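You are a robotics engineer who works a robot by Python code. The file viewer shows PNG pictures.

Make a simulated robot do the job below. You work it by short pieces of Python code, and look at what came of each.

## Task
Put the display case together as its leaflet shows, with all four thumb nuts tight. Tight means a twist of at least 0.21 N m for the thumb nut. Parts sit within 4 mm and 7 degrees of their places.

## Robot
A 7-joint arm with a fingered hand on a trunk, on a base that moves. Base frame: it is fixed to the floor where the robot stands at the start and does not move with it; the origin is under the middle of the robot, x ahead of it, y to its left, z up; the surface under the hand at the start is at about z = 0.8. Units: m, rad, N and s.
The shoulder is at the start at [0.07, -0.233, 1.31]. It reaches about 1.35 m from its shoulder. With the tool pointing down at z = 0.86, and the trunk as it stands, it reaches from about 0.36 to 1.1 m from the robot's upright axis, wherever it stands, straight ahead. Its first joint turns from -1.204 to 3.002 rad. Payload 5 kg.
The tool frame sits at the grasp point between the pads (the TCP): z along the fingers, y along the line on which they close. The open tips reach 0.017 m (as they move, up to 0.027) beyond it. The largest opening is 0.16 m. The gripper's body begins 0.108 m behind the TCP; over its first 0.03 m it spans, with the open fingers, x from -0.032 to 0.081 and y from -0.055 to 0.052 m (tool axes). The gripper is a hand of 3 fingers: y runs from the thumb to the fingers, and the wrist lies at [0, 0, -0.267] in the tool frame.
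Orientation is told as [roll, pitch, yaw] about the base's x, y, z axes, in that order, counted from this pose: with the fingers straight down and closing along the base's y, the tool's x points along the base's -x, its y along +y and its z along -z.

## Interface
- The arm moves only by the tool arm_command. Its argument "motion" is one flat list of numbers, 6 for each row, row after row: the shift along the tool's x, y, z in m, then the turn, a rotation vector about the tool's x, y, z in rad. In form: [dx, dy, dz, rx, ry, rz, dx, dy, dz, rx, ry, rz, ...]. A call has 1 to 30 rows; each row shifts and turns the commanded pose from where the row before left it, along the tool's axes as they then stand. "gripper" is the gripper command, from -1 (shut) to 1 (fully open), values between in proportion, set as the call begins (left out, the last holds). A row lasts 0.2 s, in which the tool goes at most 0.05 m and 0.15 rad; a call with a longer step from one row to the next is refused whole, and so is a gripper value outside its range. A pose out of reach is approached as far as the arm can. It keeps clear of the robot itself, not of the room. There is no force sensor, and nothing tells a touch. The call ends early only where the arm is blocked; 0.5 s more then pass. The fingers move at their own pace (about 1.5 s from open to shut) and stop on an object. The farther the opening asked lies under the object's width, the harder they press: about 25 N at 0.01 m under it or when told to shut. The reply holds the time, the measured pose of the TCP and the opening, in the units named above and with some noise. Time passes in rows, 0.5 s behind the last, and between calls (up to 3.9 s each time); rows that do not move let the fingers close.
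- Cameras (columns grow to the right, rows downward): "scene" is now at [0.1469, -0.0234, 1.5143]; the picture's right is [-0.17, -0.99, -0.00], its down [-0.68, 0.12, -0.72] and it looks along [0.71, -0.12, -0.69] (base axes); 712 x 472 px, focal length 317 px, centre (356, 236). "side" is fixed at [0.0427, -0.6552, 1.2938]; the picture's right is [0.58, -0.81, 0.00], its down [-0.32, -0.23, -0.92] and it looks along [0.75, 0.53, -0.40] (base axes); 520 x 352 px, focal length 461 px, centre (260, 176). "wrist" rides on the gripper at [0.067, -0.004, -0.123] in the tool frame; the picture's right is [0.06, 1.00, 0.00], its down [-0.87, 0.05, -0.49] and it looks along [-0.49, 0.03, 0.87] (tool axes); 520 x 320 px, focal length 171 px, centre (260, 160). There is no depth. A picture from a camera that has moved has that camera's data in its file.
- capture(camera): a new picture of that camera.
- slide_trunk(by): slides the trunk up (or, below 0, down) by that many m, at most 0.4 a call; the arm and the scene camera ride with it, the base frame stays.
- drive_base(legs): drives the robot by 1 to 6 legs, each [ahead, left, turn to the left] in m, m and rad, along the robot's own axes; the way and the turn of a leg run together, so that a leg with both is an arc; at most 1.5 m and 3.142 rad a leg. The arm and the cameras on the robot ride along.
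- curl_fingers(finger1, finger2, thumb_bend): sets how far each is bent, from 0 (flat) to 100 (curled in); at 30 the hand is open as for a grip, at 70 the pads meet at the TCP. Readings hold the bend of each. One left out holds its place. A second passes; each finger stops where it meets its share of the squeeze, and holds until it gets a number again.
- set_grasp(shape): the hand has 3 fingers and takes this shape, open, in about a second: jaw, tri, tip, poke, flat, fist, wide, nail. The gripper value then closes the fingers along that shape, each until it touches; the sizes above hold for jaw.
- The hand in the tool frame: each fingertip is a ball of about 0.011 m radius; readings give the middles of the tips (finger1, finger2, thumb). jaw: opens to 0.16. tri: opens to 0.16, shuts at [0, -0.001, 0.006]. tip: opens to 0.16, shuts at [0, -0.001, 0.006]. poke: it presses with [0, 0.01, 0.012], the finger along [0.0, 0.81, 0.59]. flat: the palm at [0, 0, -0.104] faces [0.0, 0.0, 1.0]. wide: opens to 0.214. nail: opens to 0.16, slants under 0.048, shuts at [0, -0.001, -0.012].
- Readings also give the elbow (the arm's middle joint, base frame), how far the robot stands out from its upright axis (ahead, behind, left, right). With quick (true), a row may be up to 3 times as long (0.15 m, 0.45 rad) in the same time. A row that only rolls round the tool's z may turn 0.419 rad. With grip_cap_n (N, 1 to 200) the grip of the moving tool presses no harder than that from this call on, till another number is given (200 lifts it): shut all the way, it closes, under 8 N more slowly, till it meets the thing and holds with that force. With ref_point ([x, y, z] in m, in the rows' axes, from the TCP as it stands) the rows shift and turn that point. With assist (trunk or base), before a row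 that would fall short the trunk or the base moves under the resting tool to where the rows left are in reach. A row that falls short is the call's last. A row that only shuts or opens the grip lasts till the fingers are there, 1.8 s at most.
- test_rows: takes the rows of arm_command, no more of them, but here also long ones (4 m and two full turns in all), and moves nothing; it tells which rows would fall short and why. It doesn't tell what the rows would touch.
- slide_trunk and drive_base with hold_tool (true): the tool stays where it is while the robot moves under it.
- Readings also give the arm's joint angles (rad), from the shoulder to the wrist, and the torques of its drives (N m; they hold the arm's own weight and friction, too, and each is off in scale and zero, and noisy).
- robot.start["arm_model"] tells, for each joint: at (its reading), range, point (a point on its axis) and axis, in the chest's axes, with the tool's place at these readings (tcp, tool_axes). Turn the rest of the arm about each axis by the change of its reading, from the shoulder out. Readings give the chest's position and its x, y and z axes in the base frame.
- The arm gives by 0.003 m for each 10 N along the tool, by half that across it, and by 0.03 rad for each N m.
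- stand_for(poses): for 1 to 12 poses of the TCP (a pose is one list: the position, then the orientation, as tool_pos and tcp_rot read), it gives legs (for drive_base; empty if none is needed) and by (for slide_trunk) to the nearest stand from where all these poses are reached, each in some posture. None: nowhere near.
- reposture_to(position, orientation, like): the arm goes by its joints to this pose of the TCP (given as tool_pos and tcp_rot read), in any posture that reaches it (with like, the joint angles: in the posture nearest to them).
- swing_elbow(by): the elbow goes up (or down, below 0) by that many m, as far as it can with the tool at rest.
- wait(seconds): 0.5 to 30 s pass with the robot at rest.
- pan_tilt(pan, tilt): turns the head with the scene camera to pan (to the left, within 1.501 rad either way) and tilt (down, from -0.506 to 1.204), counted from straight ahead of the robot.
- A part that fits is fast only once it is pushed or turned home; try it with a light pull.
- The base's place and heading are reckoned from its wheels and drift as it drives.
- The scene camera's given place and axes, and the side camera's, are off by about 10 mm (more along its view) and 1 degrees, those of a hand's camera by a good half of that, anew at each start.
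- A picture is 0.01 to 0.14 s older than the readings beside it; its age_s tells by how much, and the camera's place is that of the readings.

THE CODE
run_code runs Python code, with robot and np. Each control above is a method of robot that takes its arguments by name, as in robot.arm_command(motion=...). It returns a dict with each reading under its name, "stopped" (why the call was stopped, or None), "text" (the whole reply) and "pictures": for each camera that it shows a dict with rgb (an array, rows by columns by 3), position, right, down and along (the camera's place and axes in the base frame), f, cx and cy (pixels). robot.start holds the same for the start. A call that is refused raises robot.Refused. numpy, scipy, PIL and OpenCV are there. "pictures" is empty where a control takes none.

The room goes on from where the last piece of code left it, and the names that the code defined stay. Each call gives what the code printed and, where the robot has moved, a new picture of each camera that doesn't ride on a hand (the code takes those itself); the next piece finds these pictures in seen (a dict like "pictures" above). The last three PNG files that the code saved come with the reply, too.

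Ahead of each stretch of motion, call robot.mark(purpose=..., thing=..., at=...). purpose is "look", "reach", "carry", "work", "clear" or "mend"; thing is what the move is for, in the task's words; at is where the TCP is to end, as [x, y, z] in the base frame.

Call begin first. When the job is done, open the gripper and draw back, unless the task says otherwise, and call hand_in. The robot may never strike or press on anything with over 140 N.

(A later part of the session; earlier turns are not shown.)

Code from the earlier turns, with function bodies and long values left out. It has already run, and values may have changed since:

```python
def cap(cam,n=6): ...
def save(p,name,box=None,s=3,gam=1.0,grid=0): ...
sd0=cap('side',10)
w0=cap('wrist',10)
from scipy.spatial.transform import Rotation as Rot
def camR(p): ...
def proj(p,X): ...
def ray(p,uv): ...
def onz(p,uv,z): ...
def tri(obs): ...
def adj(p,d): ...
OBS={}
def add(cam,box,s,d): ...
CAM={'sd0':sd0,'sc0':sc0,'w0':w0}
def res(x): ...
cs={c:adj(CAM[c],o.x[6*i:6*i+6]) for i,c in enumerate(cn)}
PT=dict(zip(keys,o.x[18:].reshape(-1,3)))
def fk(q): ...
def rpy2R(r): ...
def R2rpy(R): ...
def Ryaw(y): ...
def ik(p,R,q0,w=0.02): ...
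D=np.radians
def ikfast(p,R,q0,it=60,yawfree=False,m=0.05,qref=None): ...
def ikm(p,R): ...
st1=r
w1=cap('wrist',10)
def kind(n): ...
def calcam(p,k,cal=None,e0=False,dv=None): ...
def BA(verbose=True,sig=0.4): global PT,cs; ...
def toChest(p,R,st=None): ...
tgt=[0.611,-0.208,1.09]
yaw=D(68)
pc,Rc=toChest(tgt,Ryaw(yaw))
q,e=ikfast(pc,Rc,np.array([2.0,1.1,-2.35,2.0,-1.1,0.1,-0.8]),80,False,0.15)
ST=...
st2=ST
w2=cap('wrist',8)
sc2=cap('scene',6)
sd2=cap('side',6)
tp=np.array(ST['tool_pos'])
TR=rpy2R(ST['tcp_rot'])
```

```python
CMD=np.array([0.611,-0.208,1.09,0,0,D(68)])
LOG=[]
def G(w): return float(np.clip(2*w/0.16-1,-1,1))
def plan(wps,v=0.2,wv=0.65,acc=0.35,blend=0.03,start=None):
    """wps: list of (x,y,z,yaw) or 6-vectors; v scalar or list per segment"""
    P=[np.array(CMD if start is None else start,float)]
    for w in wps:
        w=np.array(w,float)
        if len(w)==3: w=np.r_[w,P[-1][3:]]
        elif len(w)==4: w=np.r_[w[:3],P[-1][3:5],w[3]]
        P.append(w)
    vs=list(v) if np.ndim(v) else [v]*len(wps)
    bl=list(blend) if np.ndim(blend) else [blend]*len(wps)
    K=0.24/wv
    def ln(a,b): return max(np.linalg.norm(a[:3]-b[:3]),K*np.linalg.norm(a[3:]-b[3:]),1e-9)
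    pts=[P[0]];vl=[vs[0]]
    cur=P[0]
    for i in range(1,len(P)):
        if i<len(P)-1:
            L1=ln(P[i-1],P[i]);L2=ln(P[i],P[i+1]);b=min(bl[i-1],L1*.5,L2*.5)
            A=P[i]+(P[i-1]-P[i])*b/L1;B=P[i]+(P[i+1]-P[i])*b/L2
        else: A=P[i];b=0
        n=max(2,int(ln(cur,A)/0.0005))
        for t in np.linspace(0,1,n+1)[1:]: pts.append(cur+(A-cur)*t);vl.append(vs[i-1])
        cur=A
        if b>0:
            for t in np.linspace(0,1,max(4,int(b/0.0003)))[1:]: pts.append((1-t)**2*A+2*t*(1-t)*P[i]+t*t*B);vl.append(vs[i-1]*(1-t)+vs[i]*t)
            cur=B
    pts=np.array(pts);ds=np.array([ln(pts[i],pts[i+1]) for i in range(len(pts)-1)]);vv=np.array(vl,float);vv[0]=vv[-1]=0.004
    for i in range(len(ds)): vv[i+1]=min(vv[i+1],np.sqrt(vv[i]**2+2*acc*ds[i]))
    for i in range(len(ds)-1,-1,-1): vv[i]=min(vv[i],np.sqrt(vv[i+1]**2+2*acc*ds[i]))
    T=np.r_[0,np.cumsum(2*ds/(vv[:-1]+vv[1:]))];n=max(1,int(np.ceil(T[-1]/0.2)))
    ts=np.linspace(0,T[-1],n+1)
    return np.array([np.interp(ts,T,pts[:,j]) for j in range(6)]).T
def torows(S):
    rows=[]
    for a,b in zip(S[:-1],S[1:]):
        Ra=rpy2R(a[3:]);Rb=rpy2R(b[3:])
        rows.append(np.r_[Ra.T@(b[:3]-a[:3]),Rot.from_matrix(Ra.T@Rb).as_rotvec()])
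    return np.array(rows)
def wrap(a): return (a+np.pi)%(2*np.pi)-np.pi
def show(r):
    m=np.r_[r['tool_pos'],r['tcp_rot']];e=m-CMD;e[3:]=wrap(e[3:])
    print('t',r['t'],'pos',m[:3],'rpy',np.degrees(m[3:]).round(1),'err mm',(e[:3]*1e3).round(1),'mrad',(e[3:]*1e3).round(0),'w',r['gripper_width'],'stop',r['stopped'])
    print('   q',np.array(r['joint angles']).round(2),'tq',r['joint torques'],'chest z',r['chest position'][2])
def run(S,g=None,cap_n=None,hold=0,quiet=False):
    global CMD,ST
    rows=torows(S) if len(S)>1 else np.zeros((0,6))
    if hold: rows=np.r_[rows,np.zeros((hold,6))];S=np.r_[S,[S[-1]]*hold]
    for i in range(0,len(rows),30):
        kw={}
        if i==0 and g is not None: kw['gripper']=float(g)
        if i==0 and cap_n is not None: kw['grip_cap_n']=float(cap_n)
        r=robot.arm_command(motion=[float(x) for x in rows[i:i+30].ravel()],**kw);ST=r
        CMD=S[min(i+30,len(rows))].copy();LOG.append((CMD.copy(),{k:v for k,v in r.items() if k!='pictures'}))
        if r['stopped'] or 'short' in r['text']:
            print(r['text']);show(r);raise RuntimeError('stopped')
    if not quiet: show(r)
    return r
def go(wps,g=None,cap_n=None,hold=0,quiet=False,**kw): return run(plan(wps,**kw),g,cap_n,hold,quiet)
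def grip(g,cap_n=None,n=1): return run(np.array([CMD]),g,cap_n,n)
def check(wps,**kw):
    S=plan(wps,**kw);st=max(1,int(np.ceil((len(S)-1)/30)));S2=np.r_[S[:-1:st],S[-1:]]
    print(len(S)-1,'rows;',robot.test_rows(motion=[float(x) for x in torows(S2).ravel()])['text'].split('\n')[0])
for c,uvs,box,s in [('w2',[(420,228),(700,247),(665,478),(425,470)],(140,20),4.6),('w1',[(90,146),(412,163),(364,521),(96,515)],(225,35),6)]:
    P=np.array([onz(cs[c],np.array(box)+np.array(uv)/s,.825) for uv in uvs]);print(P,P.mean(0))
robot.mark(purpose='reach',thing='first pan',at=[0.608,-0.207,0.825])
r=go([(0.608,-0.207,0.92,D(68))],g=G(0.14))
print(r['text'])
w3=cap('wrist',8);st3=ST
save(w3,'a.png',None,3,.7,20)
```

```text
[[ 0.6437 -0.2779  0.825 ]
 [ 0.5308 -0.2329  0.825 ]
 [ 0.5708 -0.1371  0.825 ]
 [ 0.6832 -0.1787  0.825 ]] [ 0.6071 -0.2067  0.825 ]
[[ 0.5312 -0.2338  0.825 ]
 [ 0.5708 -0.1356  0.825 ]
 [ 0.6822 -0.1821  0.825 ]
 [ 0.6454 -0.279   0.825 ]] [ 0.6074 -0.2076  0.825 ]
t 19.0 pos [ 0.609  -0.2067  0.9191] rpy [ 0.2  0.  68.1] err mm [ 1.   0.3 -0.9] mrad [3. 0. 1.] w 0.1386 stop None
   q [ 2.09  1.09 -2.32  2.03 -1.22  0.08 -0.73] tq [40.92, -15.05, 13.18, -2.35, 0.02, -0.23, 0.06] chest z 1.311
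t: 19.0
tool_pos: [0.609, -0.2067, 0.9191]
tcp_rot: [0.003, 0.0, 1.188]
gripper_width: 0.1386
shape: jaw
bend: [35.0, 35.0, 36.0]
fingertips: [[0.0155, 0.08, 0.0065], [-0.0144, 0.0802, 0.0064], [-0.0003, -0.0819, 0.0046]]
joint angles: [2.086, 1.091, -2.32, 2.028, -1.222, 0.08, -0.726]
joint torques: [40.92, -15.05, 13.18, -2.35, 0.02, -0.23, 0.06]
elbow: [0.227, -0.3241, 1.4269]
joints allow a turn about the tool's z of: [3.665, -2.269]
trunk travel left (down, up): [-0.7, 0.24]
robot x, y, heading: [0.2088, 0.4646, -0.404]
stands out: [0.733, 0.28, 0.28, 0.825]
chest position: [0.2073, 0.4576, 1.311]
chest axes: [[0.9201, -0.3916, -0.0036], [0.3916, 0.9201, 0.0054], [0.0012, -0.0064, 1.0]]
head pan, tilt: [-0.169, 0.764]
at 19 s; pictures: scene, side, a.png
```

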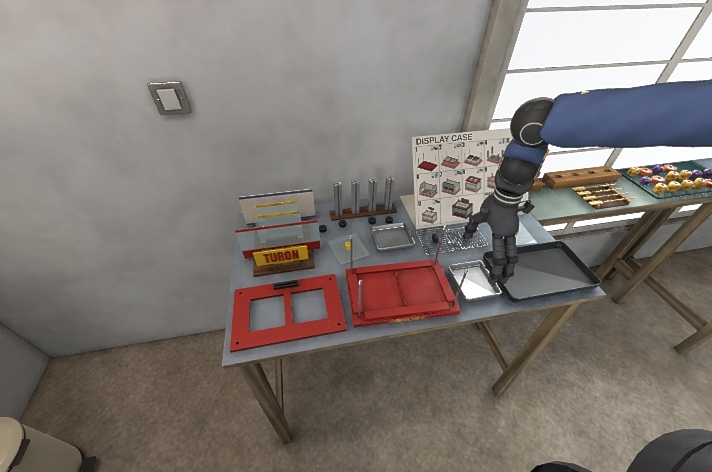

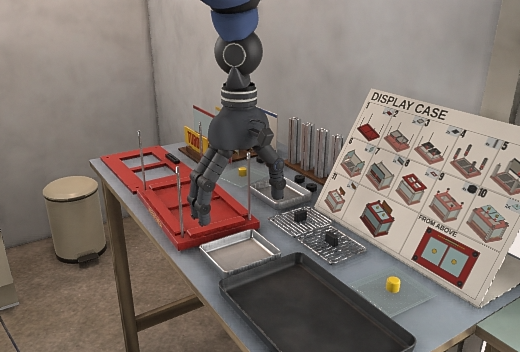

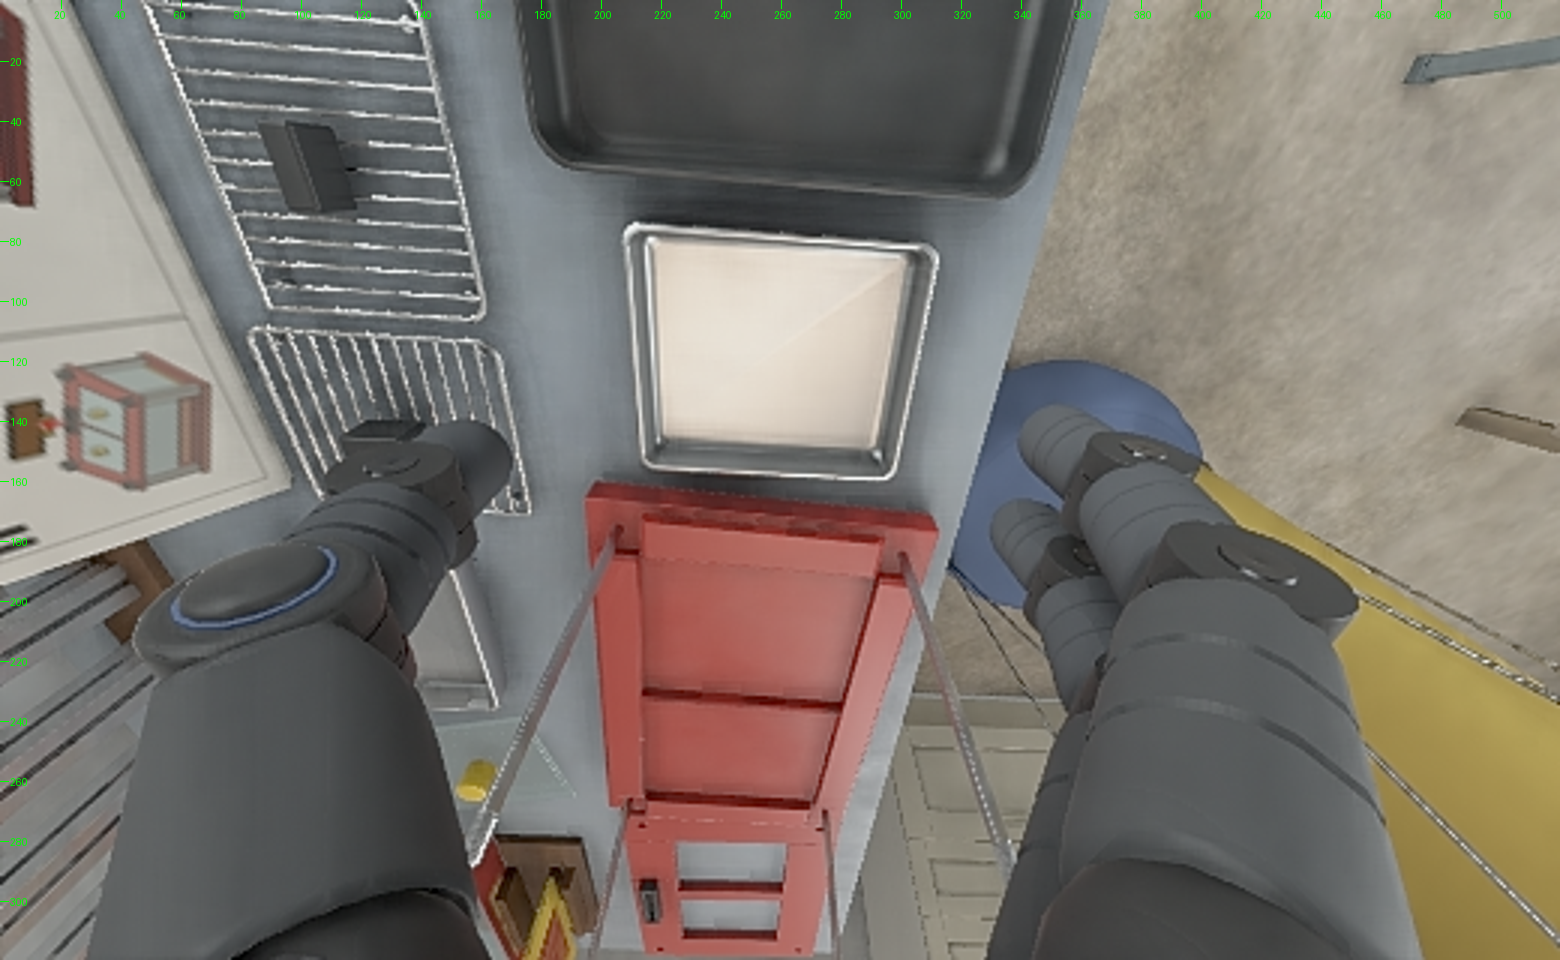

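```python
save(w3,'a.png',(185,65,325,205),9,.8,10)
save(w3,'b.png',(185,215,305,320),11,.8,10)
save(sd0,'c.png',(165,185,295,285),11,.8,10)
```

```text
at 19 s; pictures: a.png, b.png, c.png
```

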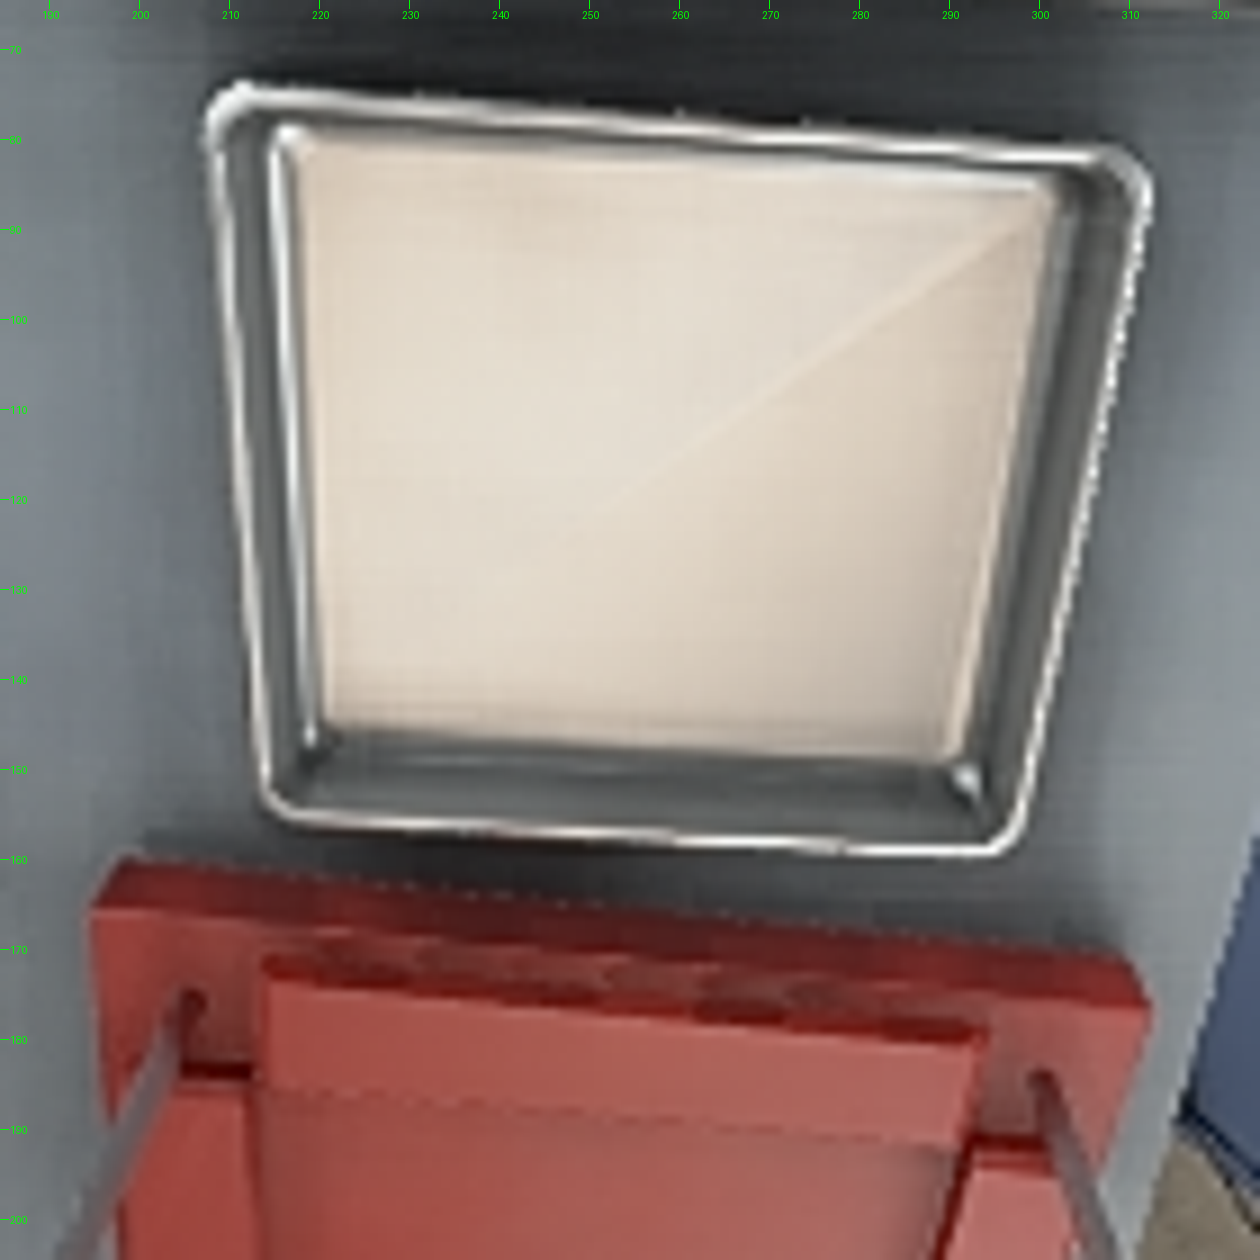

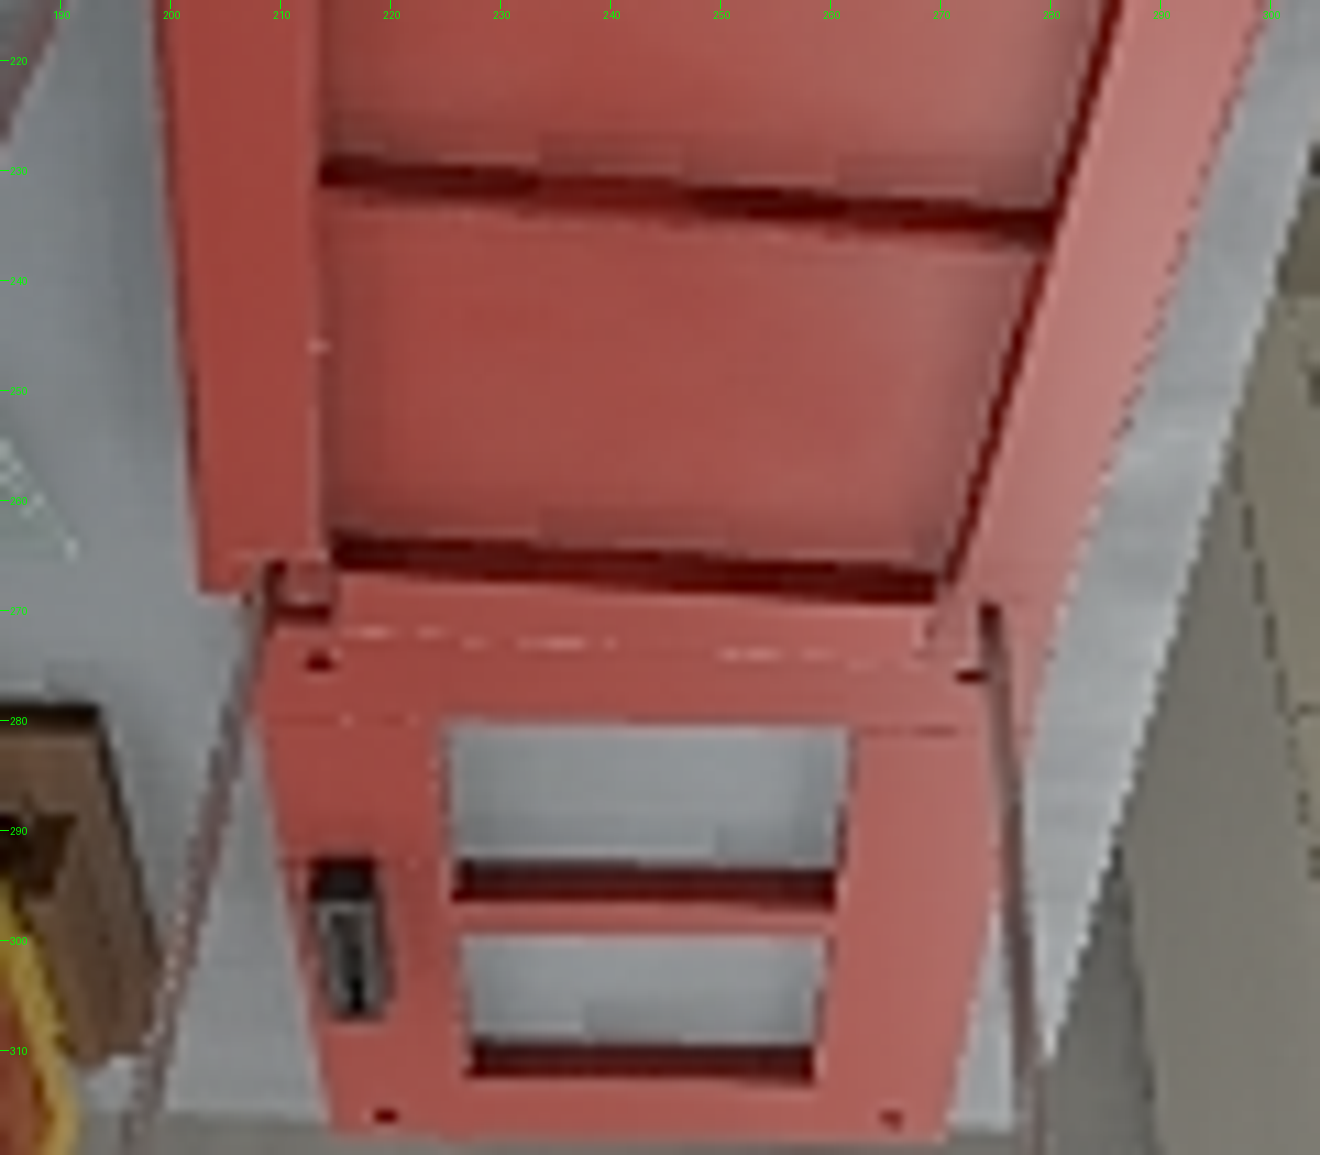

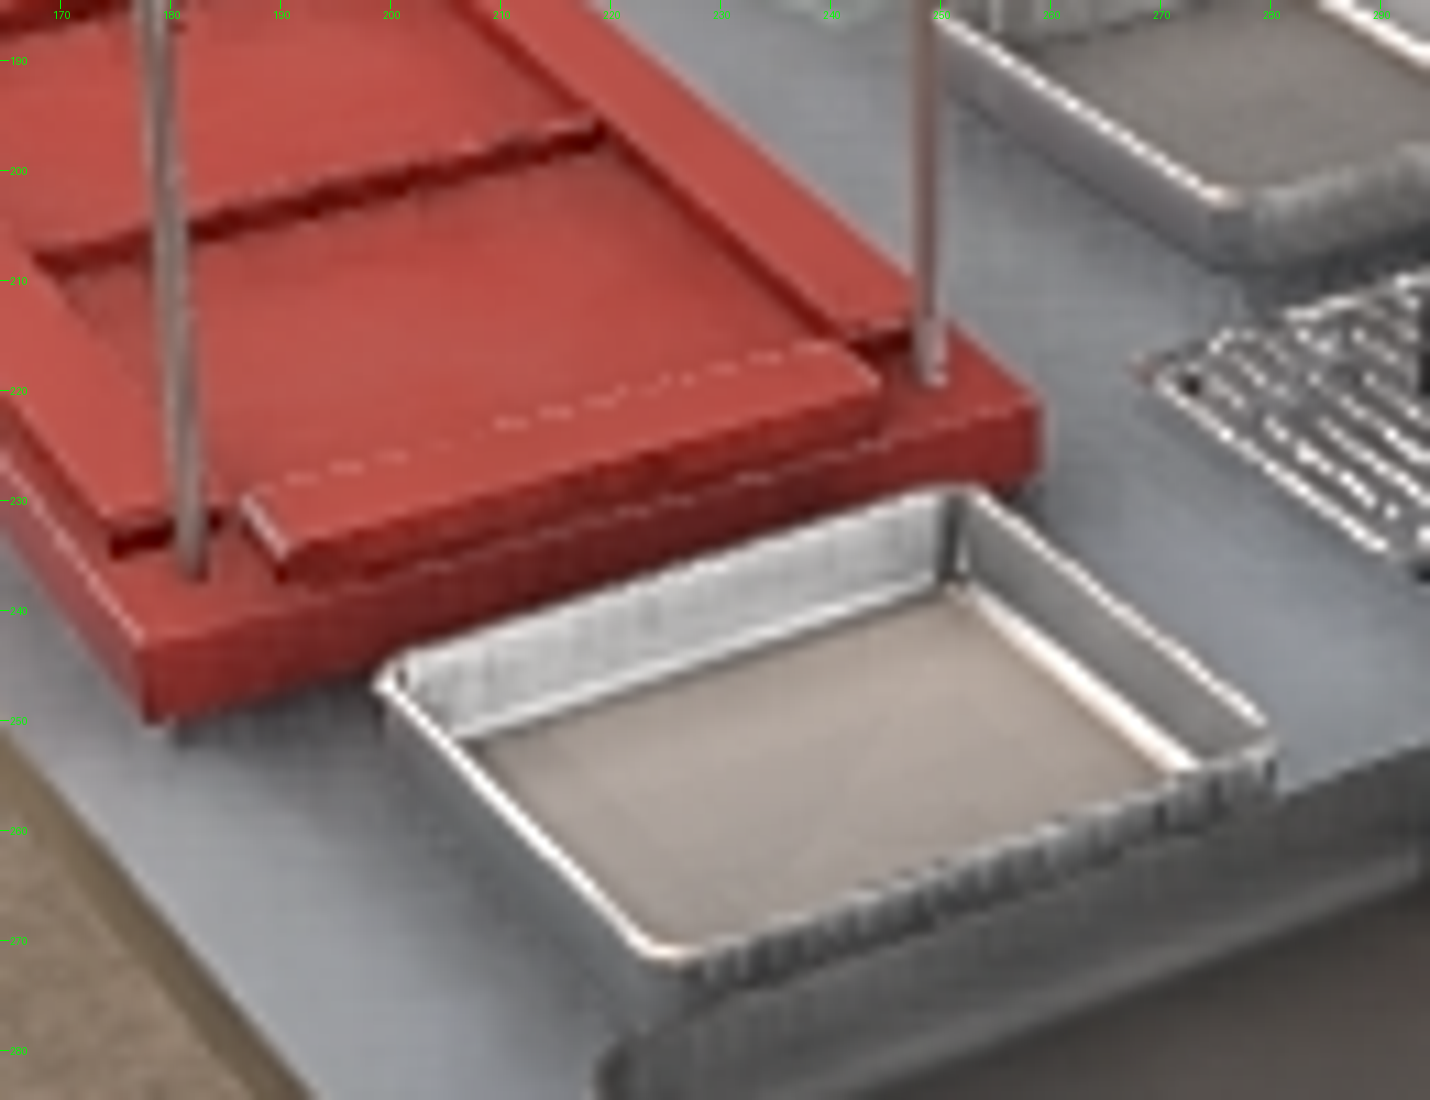

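```python
CAM.update(w3=w3)
add('w3',(185,65),9,dict(p1BR=(209,96),p1FR=(1150,162),p1FL=(1010,855),p1BL=(268,814),bBR=(89,911),bFR=(1152,1010),bBR0=(119,857),bFR0=(1130,957),rBRb=(193,1000),rFRb=(1041,1080),cRBo=(264,980),cRFo=(983,1042),cRBi=(270,1088),cRFi=(956,1146)))
add('sd0',(165,185),11,dict(p1FL=(378,677),p1BL=(963,478),p1BR=(1287,740),p1FR=(662,968),bFR=(146,646),bBR=(1040,401),bFR0=(150,724),bBR0=(1038,476),rFRb=(193,570),rBRb=(932,376),cRFo=(286,553),cRFi=(243,496),cRBo=(882,381),cRBi=(829,342)))
add('w1',(225,35),6,dict(p1FR=(95,149),p1FL=(411,165),p1BL=(361,519),p1BR=(101,511)))
add('w2',(140,20),4.6,dict(p1BR=(420,230),p1FR=(699,249),p1FL=(664,477),p1BL=(428,468)))
add('w3',(185,215),11,dict(hBR=(320,661),hFR=(972,675),hBL=(386,1116),hFL=(892,1118),fBL=(332,1137),fFL=(947,1141),rFLb=(989,608),rBLb=(277,568),bBL=(200,592)))
add('w3',(0,0),3,dict(kL=(472,784),rBRt=(470,862)))
BA([k for k in OBS if k[0] in 'rbch' or k[:2]=='p1' or k=='tFL'])
for ft in st2['fingertips']:
    P=np.array(st2['tool_pos'])+rpy2R(st2['tcp_rot'])@np.array(ft); print(P,proj(calcam(sd2,'sd'),P))
```

```text
cal {'w': array([ 0.0032, -0.0051,  0.0015, -0.008 ,  0.0055, -0.0012]), 'sc': array([ 0.0028, -0.0072, -0.0181, -0.0006,  0.0148, -0.0014]), 'sd': array([-0.0061,  0.0104, -0.0251, -0.0015,  0.0063,  0.0009]), 'e': array([-0.0045,  0.0032, -0.0124])} 
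sd w [0.0006 0.0022 0.0039 0.0014 0.0027 0.0044] cost 92.96494920949065 307
rFRt [ 0.5744 -0.088   0.9722] [0.8 0.8 4.5] {}
rFRb [ 0.5751 -0.0882  0.8201] [0.9 0.9 4.6] {'sc1': [-0.9, -0.2]}
rBRt [ 0.7088 -0.1522  0.9716] [0.8 0.9 4.5] {'w1': [0.7, 0.2], 'w2': [1.0, -0.1]}
rBRb [ 0.7101 -0.1522  0.8209] [1.7 1.6 5.1] {}
rFLt [0.6809 0.1371 0.9721] [2.  1.5 4.5] {'w2': [0.2, -1.0]}
rFLb [0.6807 0.1365 0.8223] [1.9 1.6 4.7] {}
rBLt [0.8157 0.0734 0.9707] [1.9 1.7 4.6] {'sc1': [-0.2, -1.0], 'w1': [-1.5, -0.4]}
rBLb [0.8147 0.0728 0.8235] [2.5 2.6 5. ] {}
hFL [0.79   0.4202 0.8091] [3.4 2.7 4.8] {}
hFR [0.6981 0.1878 0.8099] [2.2 1.8 4.7] {'w1': [-0.2, 0.8]}
hBL [0.9288 0.365  0.8095] [3.3 2.9 4.8] {}
hBR [0.838  0.1334 0.8088] [2.1 2.  4.7] {}
bFR [ 0.5536 -0.0971  0.8198] [0.8 0.8 4.6] {'w2': [0.2, 0.9]}
bBR [ 0.7192 -0.1726  0.8185] [1.  0.9 4.7] {}
bFL [0.6741 0.1587 0.8179] [2.2 1.7 4.8] {'sc0': [-0.0, -0.9]}
bBL [0.8374 0.0817 0.8192] [2.  1.9 4.7] {'sd0': [-0.6, -0.6]}
tFL [0.7599 0.4682 0.7999] [3.7 2.8 4.9] {'w2': [-0.9, 0.1]}
bpL [1.1915 0.252  0.9276] [3.7 3.6 4.8] {'sc0': [-0.0, -0.7]}
bpR [1.1055 0.0372 0.9281] [2.9 2.9 4.8] {}
p1 [ 1.076  -0.0394  0.9359] [2.6 2.7 4.8] {}
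h2 [ 0.7437 -0.3301  0.8256] [1.1 1.  4.7] {'sc0': [0.1, 0.6]}
h1 [ 0.7899 -0.2305  0.8273] [1.3 1.2 4.8] {}
p1BR [ 0.6445 -0.2771  0.8192] [0.7 0.6 4.7] {}
p1FR [ 0.5312 -0.2319  0.8195] [0.6 0.7 4.7] {'w2': [-0.6, 0.3]}
p1FL [ 0.5706 -0.1346  0.8183] [0.7 0.9 4.7] {}
p1BL [ 0.6817 -0.181   0.8213] [1.  1.  4.8] {'w2': [-0.3, -1.0]}
bBR0 [ 0.7196 -0.1725  0.8009] [1.7 1.4 5.1] {}
bFR0 [ 0.5532 -0.0966  0.8034] [1.  1.2 4.7] {}
cRBo [ 0.6927 -0.1556  0.8284] [1.5 1.5 5. ] {}
cRFo [ 0.5831 -0.1037  0.8259] [1.  1.3 4.7] {}
cRBi [ 0.7033 -0.1334  0.8254] [1.7 1.7 5. ] {}
cRFi [ 0.5927 -0.0837  0.8267] [1.  1.4 4.7] {}
[ 0.5213 -0.1872  1.0846] [194.0565 123.7738]
[ 0.5336 -0.1604  1.0841] [186.9083 119.3701]
[ 0.6968 -0.2424  1.0855] [284.6583 104.8972]
at 19 s; pictures: none, as the robot has not moved
```

```python
def tips(st): return np.array(st['tool_pos'])+np.array(st['fingertips'])@rpy2R(st['tcp_rot']).T
CAM['sd2']=sd2
# fingertips seen by the side camera as known points
for nm,i,uv in [('tipT2',2,(285.0,105.3)),('tipF2',0,(195.5,124.4))]:
    print(proj(calcam(sd2,'sd'),tips(st2)[i]),uv)
pan1=np.mean([PT[k] for k in ['p1BR','p1FR','p1FL','p1BL']],0);print(pan1)
yaw=D(90-22.2)
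c=pan1[:2]+0.001*Ryaw(yaw)[:2,1]
robot.mark(purpose='reach',thing='first pan',at=[c[0],c[1],0.821])
go([(c[0],c[1],0.87,yaw),(c[0],c[1],0.821,yaw)],v=[0.15,0.08])
wa=cap('wrist',3);sda=cap('side',3)
save(wa,'a.png',(100,40,420,260),4,.8,20)
save(sda,'b.png',(170,170,330,300),8,.7,20)
for P in tips(ST): print(P,proj(calcam(sda,'sd'),P))
```

```text
[284.6583 104.8972] (285.0, 105.3)
[194.0565 123.7738] (195.5, 124.4)
[ 0.607  -0.2061  0.8196]
t 20.9 pos [ 0.6078 -0.2053  0.819 ] rpy [ 0.1 -0.1 68. ] err mm [ 1.7  0.4 -2. ] mrad [ 1. -1.  3.] w 0.1386 stop None
   q [ 1.78  1.12 -2.14  1.97 -1.18 -0.06 -0.78] tq [41.07, -5.96, 12.69, -1.12, -0.05, -0.15, -0.12] chest z 1.3113
[ 0.5278 -0.1896  0.8126] [205.9106 269.1333]
[ 0.5389 -0.1618  0.8127] [198.4749 261.156 ]
[ 0.6838 -0.2358  0.8143] [275.2478 238.9276]
at 21 s; pictures: scene, side, a.png, b.png
```

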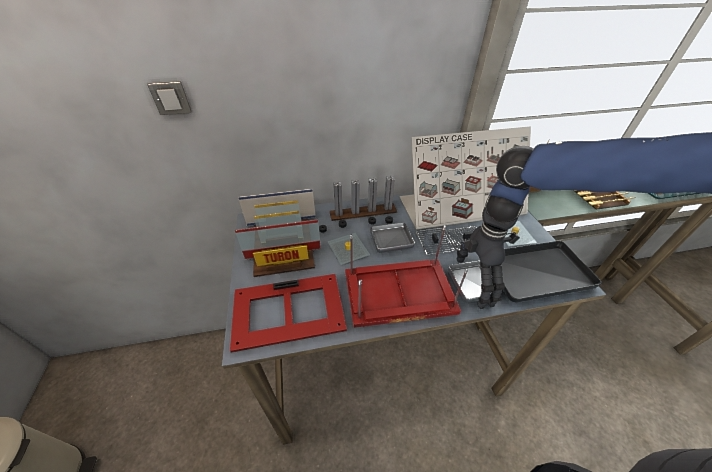

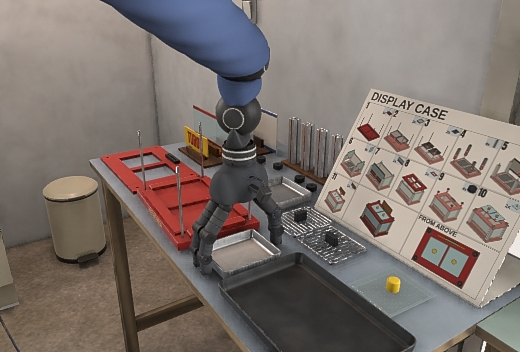

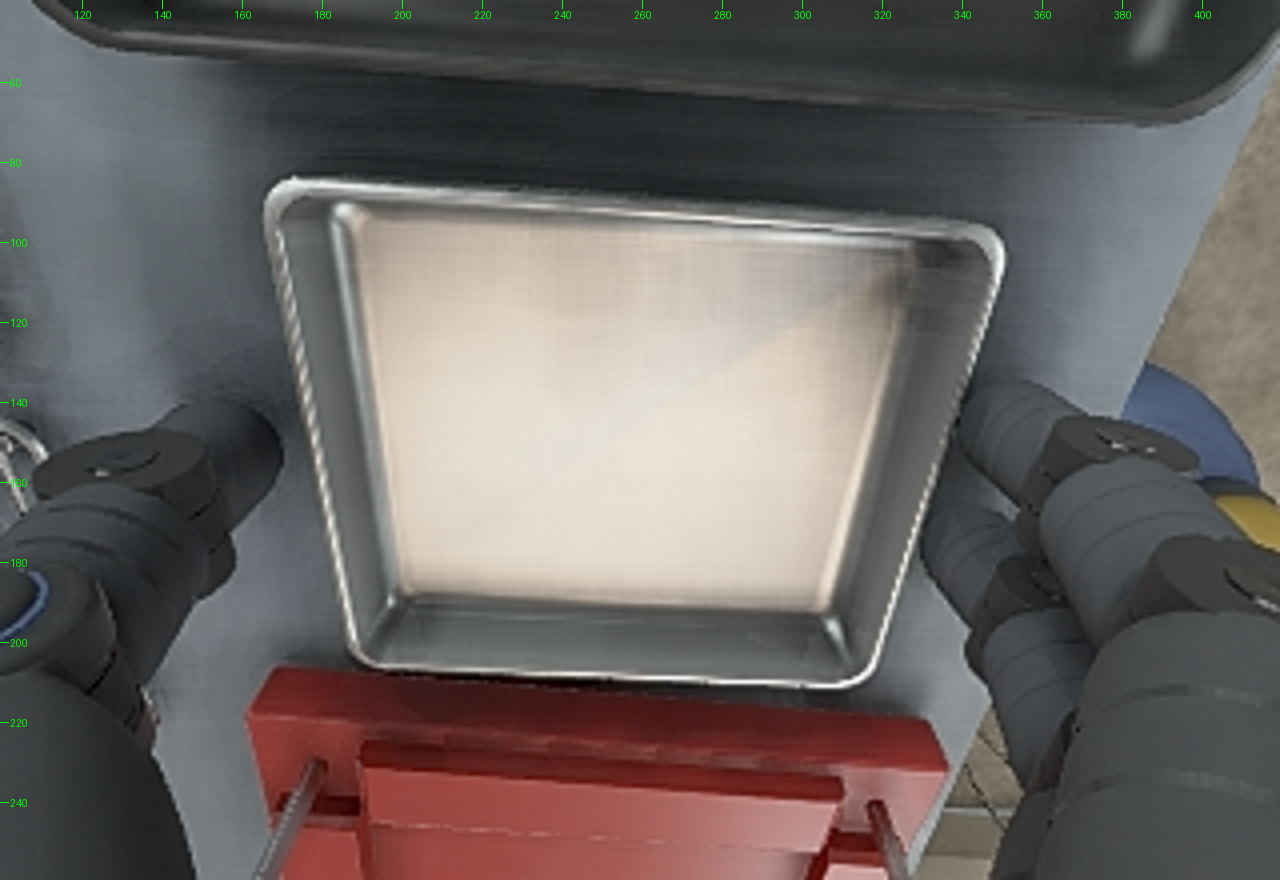

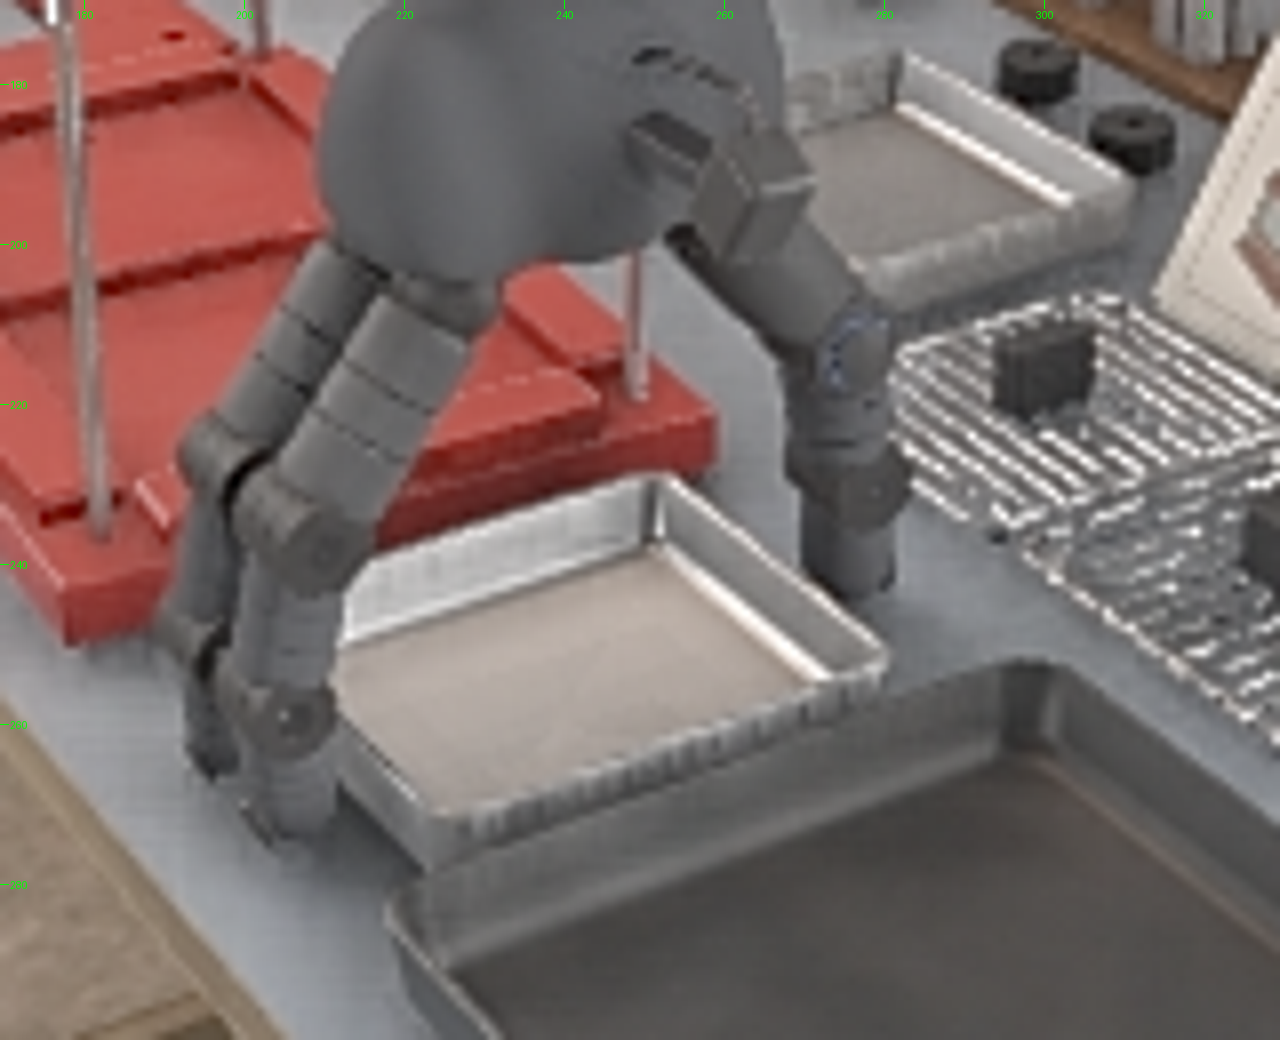

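```python
for st,w in [(robot.start,w0),(st1,w1),(st2,w2),(st3,w3),(ST,wa)]:
    R=rpy2R(st['tcp_rot']);print(R.T@(w['position']-np.array(st['tool_pos'])),Rot.from_matrix(R.T@camR(w)).as_rotvec())
CAM['w4']=wa;st4=ST
add('w4',(100,40),4,dict(p1BR=(262,185),p1FR=(1008,235),p1FL=(866,689),p1BL=(357,664),bBR=(246,716),bFR=(948,769),bBR0=(277,667),bFR0=(921,717),rBRb=(318,767),rFRb=(875,806),cRBo=(361,762),cRFo=(844,802),cRBi=(368,820)))
BA([k for k in OBS if k[0] in 'rbc' or k[:2]=='p1'])
r=grip(G(0.105),cap_n=12)
print(r['fingertips'])
```

```text
[ 0.067  -0.0051 -0.1213] [-0.4123 -0.3883  1.4738]
[ 0.0653 -0.0029 -0.1232] [-0.4145 -0.3863  1.4752]
[ 0.068  -0.0058 -0.1226] [-0.4123 -0.3856  1.4725]
[ 0.0657 -0.0047 -0.1231] [-0.4116 -0.3873  1.472 ]
[ 0.0669 -0.0051 -0.1241] [-0.4119 -0.3871  1.4708]
cal {'w': array([ 0.0032, -0.0048,  0.0016, -0.0079,  0.0052, -0.0013]), 'sc': array([ 0.0036, -0.0075, -0.016 , -0.0003,  0.0152, -0.0016]), 'sd': array([-0.0062,  0.0095, -0.0226, -0.0016,  0.0064,  0.0006]), 'e': array([-0.0046,  0.0039, -0.0123])} 
sd w [0.0005 0.0022 0.0039 0.0013 0.0027 0.0044] cost 103.40591088206853 333
rFRt [ 0.5746 -0.0884  0.973 ] [0.8 0.7 4.4] {}
rFRb [ 0.5752 -0.0887  0.8214] [0.8 0.7 4.5] {'sd0': [0.2, 0.6], 'sc1': [-0.9, -0.2]}
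rBRt [ 0.7086 -0.1523  0.9721] [0.7 0.8 4.4] {'sc1': [0.2, 0.6], 'w1': [0.7, 0.1], 'w2': [1.0, -0.1]}
rBRb [ 0.7095 -0.1524  0.8225] [1.4 1.4 4.7] {'sd0': [-0.6, -0.1]}
rFLt [0.6808 0.136  0.9728] [1.9 1.2 4.5] {'w2': [0.1, -1.1]}
rFLb [0.6806 0.1353 0.8235] [1.9 1.2 4.6] {}
rBLt [0.8151 0.0725 0.9714] [1.8 1.5 4.5] {'sc1': [-0.2, -1.0], 'w1': [-1.4, -0.4]}
rBLb [0.8141 0.0718 0.8246] [2.4 2.5 4.9] {}
bFR [ 0.554  -0.0974  0.8209] [0.8 0.7 4.5] {'w2': [0.1, 1.0]}
bBR [ 0.7187 -0.1727  0.8201] [0.8 0.9 4.5] {}
bFL [0.674  0.1575 0.8191] [2.2 1.3 4.6] {'sc0': [-0.0, -0.9]}
bBL [0.8367 0.0807 0.8204] [1.9 1.7 4.6] {'sd0': [-0.6, -0.6]}
bpL [1.1897 0.2504 0.9284] [3.3 3.4 4.7] {'sc0': [-0.0, -0.7]}
bpR [1.1039 0.0364 0.9291] [2.5 2.8 4.7] {}
p1 [ 1.0745 -0.04    0.9369] [2.2 2.6 4.7] {}
p1BR [ 0.6444 -0.277   0.8207] [0.7 0.5 4.6] {}
p1FR [ 0.5316 -0.2319  0.8208] [0.5 0.6 4.5] {'w2': [-0.6, 0.3]}
p1FL [ 0.5706 -0.1357  0.822 ] [0.7 0.8 4.5] {'sd0': [-0.3, -1.0]}
p1BL [ 0.6816 -0.1811  0.8224] [0.9 0.9 4.6] {'w2': [-0.4, -1.1]}
bBR0 [ 0.7187 -0.1726  0.8032] [1.7 1.4 4.8] {}
bFR0 [ 0.5547 -0.096   0.8027] [0.9 1.1 4.6] {'w3': [-0.9, 0.0]}
cRBo [ 0.6941 -0.1544  0.8265] [1.3 1.4 4.7] {'sd0': [0.3, 0.9]}
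cRFo [ 0.5828 -0.1046  0.8286] [0.8 1.2 4.5] {}
cRBi [ 0.7032 -0.1341  0.827 ] [1.4 1.5 4.6] {}
cRFi [ 0.5929 -0.0842  0.828 ] [1.  1.3 4.6] {}
t 22.2 pos [ 0.6078 -0.2055  0.8189] rpy [-0.1 -0.1 68. ] err mm [ 1.7  0.2 -2.1] mrad [-1. -1.  3.] w 0.1174 stop None
   q [ 1.78  1.12 -2.14  1.97 -1.18 -0.06 -0.78] tq [41.5, -6.3, 12.96, -0.25, -0.33, 0.06, 0.01] chest z 1.3113
[[0.0155, 0.068, 0.0054], [-0.0142, 0.068, 0.0052], [0.0004, -0.0719, 0.0044]]
at 22 s; pictures: scene, side
```

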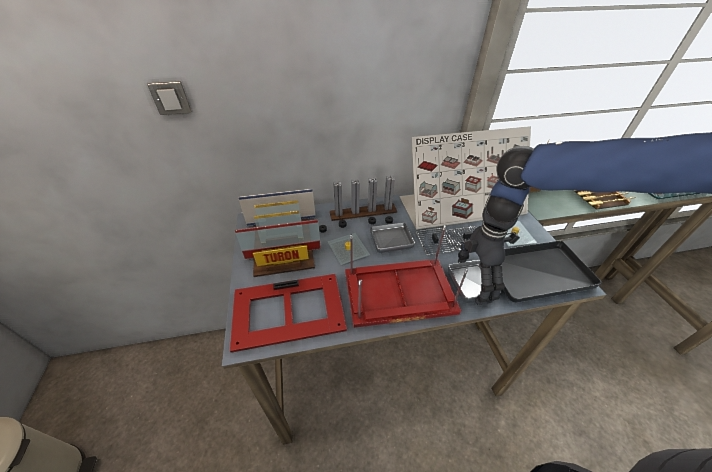

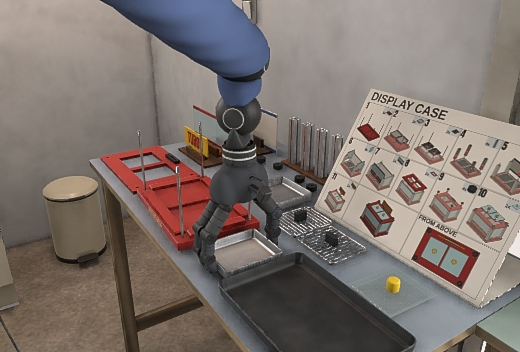

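```python
def camoff(st,w):
    R=rpy2R(st['tcp_rot']);return R.T@(w['position']-np.array(st['tool_pos']))
c_=robot.capture(camera='wrist');print(c_['text'],c_['taken'])
wb=cap('wrist',3);print(wa['position'],wb['position'],wa['along'],wb['along'],camoff(ST,wb))
save(wb,'a.png',(100,40,420,260),4,.8,20)
for st in [st2,st3,st4,ST]:
    C=np.array(st['chest axes']).T;P=C@fk(np.array(st['joint angles']))[0]+st['chest position'];print(P,np.array(st['tool_pos'])-P)
```

```text
taken 
[ 0.5875 -0.2694  0.943 ] [ 0.5875 -0.2696  0.9429] [ 0.1551  0.4677 -0.8702] [ 0.1561  0.4676 -0.8701] [ 0.0669 -0.0054 -0.1241]
[ 0.6102 -0.2008  1.0948] [ 0.0008 -0.0065 -0.0045]
[ 0.6085 -0.2008  0.9248] [ 0.0005 -0.0059 -0.0057]
[ 0.6076 -0.1995  0.8253] [ 0.0002 -0.0058 -0.0063]
[ 0.6074 -0.2002  0.8247] [ 0.0004 -0.0053 -0.0058]
at 22 s; pictures: a.png
```

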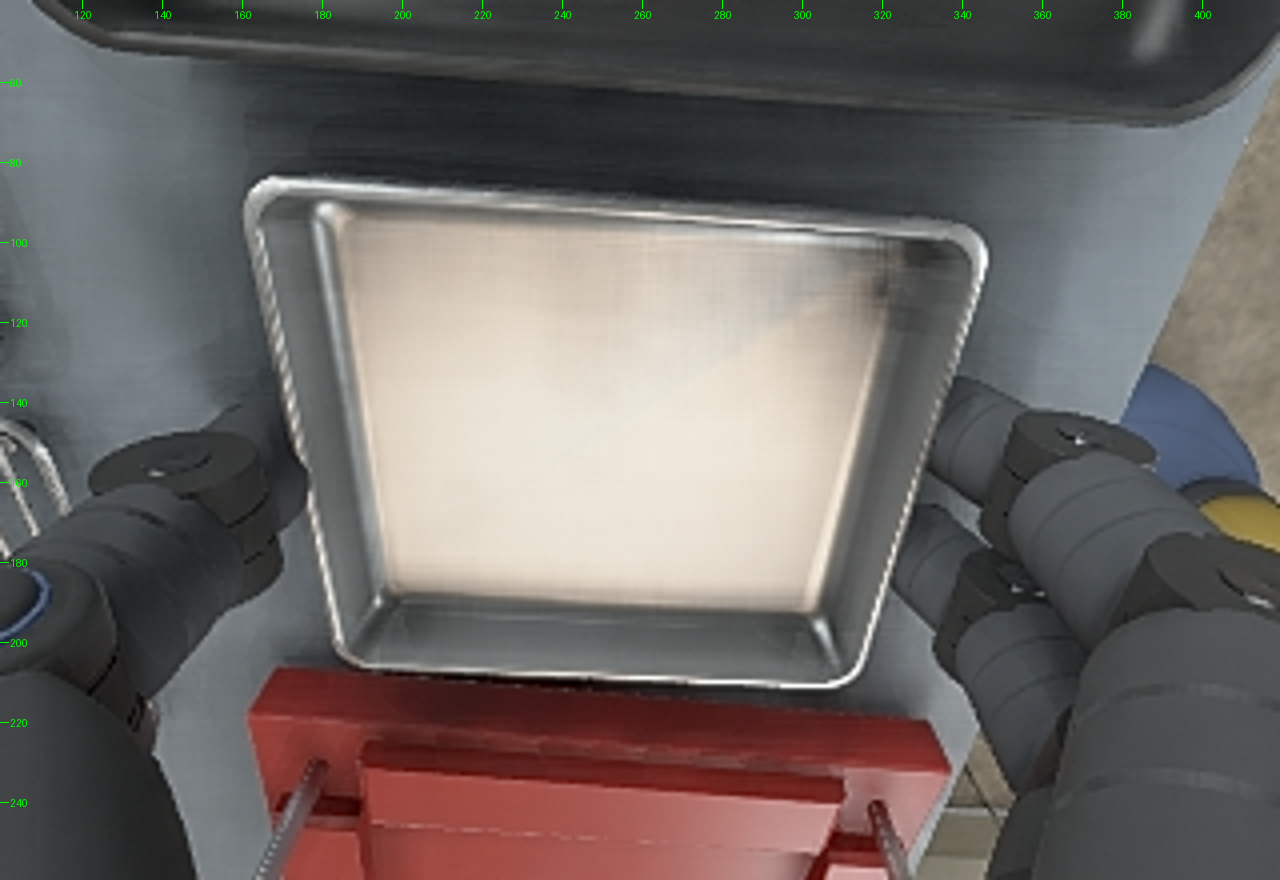

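```python
OFFP=np.array([0.0666,-0.0046,-0.1229]);OFFR=Rot.from_rotvec([-0.4123,-0.387,1.4728]).as_matrix()
def ctool(w):
    R=camR(w)@OFFR.T;return w['position']-R@OFFP,R
def px(box,s,XY): return np.array(box[:2])+np.array(XY,float)/s
def Rz(a): return Rot.from_euler('z',a).as_matrix()
def rect(P):
    """P: corners BR,FR,FL,BL (or any cyclic) -> centre, angle of first-minus-second edge, sizes"""
    P=np.array(P);d=(P[0]-P[1]+P[3]-P[2])/2;l=(P[3]-P[0]+P[2]-P[1])/2
    a=np.arctan2(d[1]-l[0],d[0]+l[1]);return P.mean(0),a,np.linalg.norm(d),np.linalg.norm(l)
cb=calcam(wb,'w')
Pp=[onz(cb,px((100,40),4,x),0.8212) for x in [(241,184),(993,232),(852,690),(340,663)]]
c,a,L,W=rect(Pp);print(c,np.degrees(a),L,W)
p,R=ctool(wb);inh=R.T@(c-p);inh_yaw=a-R2rpy(R)[2];print('in hand',inh,np.degrees(inh_yaw),p)
BC,BA_,rl,rw=rect([PT[k] for k in ['rBRt','rFRt','rFLt','rBLt']]);print(BC,np.degrees(BA_),rl,rw)
def B2W(a,b,z): return np.r_[(BC+Rz(BA_)@np.array([a,b,0]))[:2],z]
yaw=BA_-inh_yaw
tg=B2W(0,-0.0565,0)-Ryaw(yaw)@inh;print(tg,np.degrees(yaw))
robot.mark(purpose='carry',thing='first pan',at=[tg[0],tg[1],0.844])
wps=[(CMD[0],CMD[1],1.03,CMD[5]),(tg[0]-.001,tg[1],1.03,yaw),(tg[0]-.001,tg[1],0.862,yaw)]
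check(wps,blend=0.02)
go(wps,blend=0.02,v=0.2)
wc=cap('wrist',4);save(wc,'a.png',(100,20,420,280),4.5,.8,20);print(ctool(wc)[0])
```

```text
[ 0.6105 -0.2073  0.8212] -22.026701873533476 0.12184741608262005 0.1050232533563291
in hand [ 0.0004 -0.0026 -0.0011] -90.08980327514017 [ 0.6083 -0.206   0.8201]
[ 0.6948 -0.008   0.9723] -25.3685861952108 0.1485300240511118 0.24852664766233235
[ 0.6684 -0.0576 -0.0011] 64.72121707992937
16 rows; every row is in reach
t 25.8 pos [ 0.6687 -0.058   0.8617] rpy [-0.1 -0.2 64.6] err mm [ 1.3 -0.4 -0.3] mrad [-1. -4. -2.] w 0.1172 stop None
   q [ 1.82  0.88 -2.13  2.09 -1.18 -0.04 -0.36] tq [48.07, -5.03, 12.74, -0.25, 0.05, -0.28, -0.01] chest z 1.3138
[ 0.6714 -0.0582  0.8624]
at 26 s; pictures: scene, side, a.png
```

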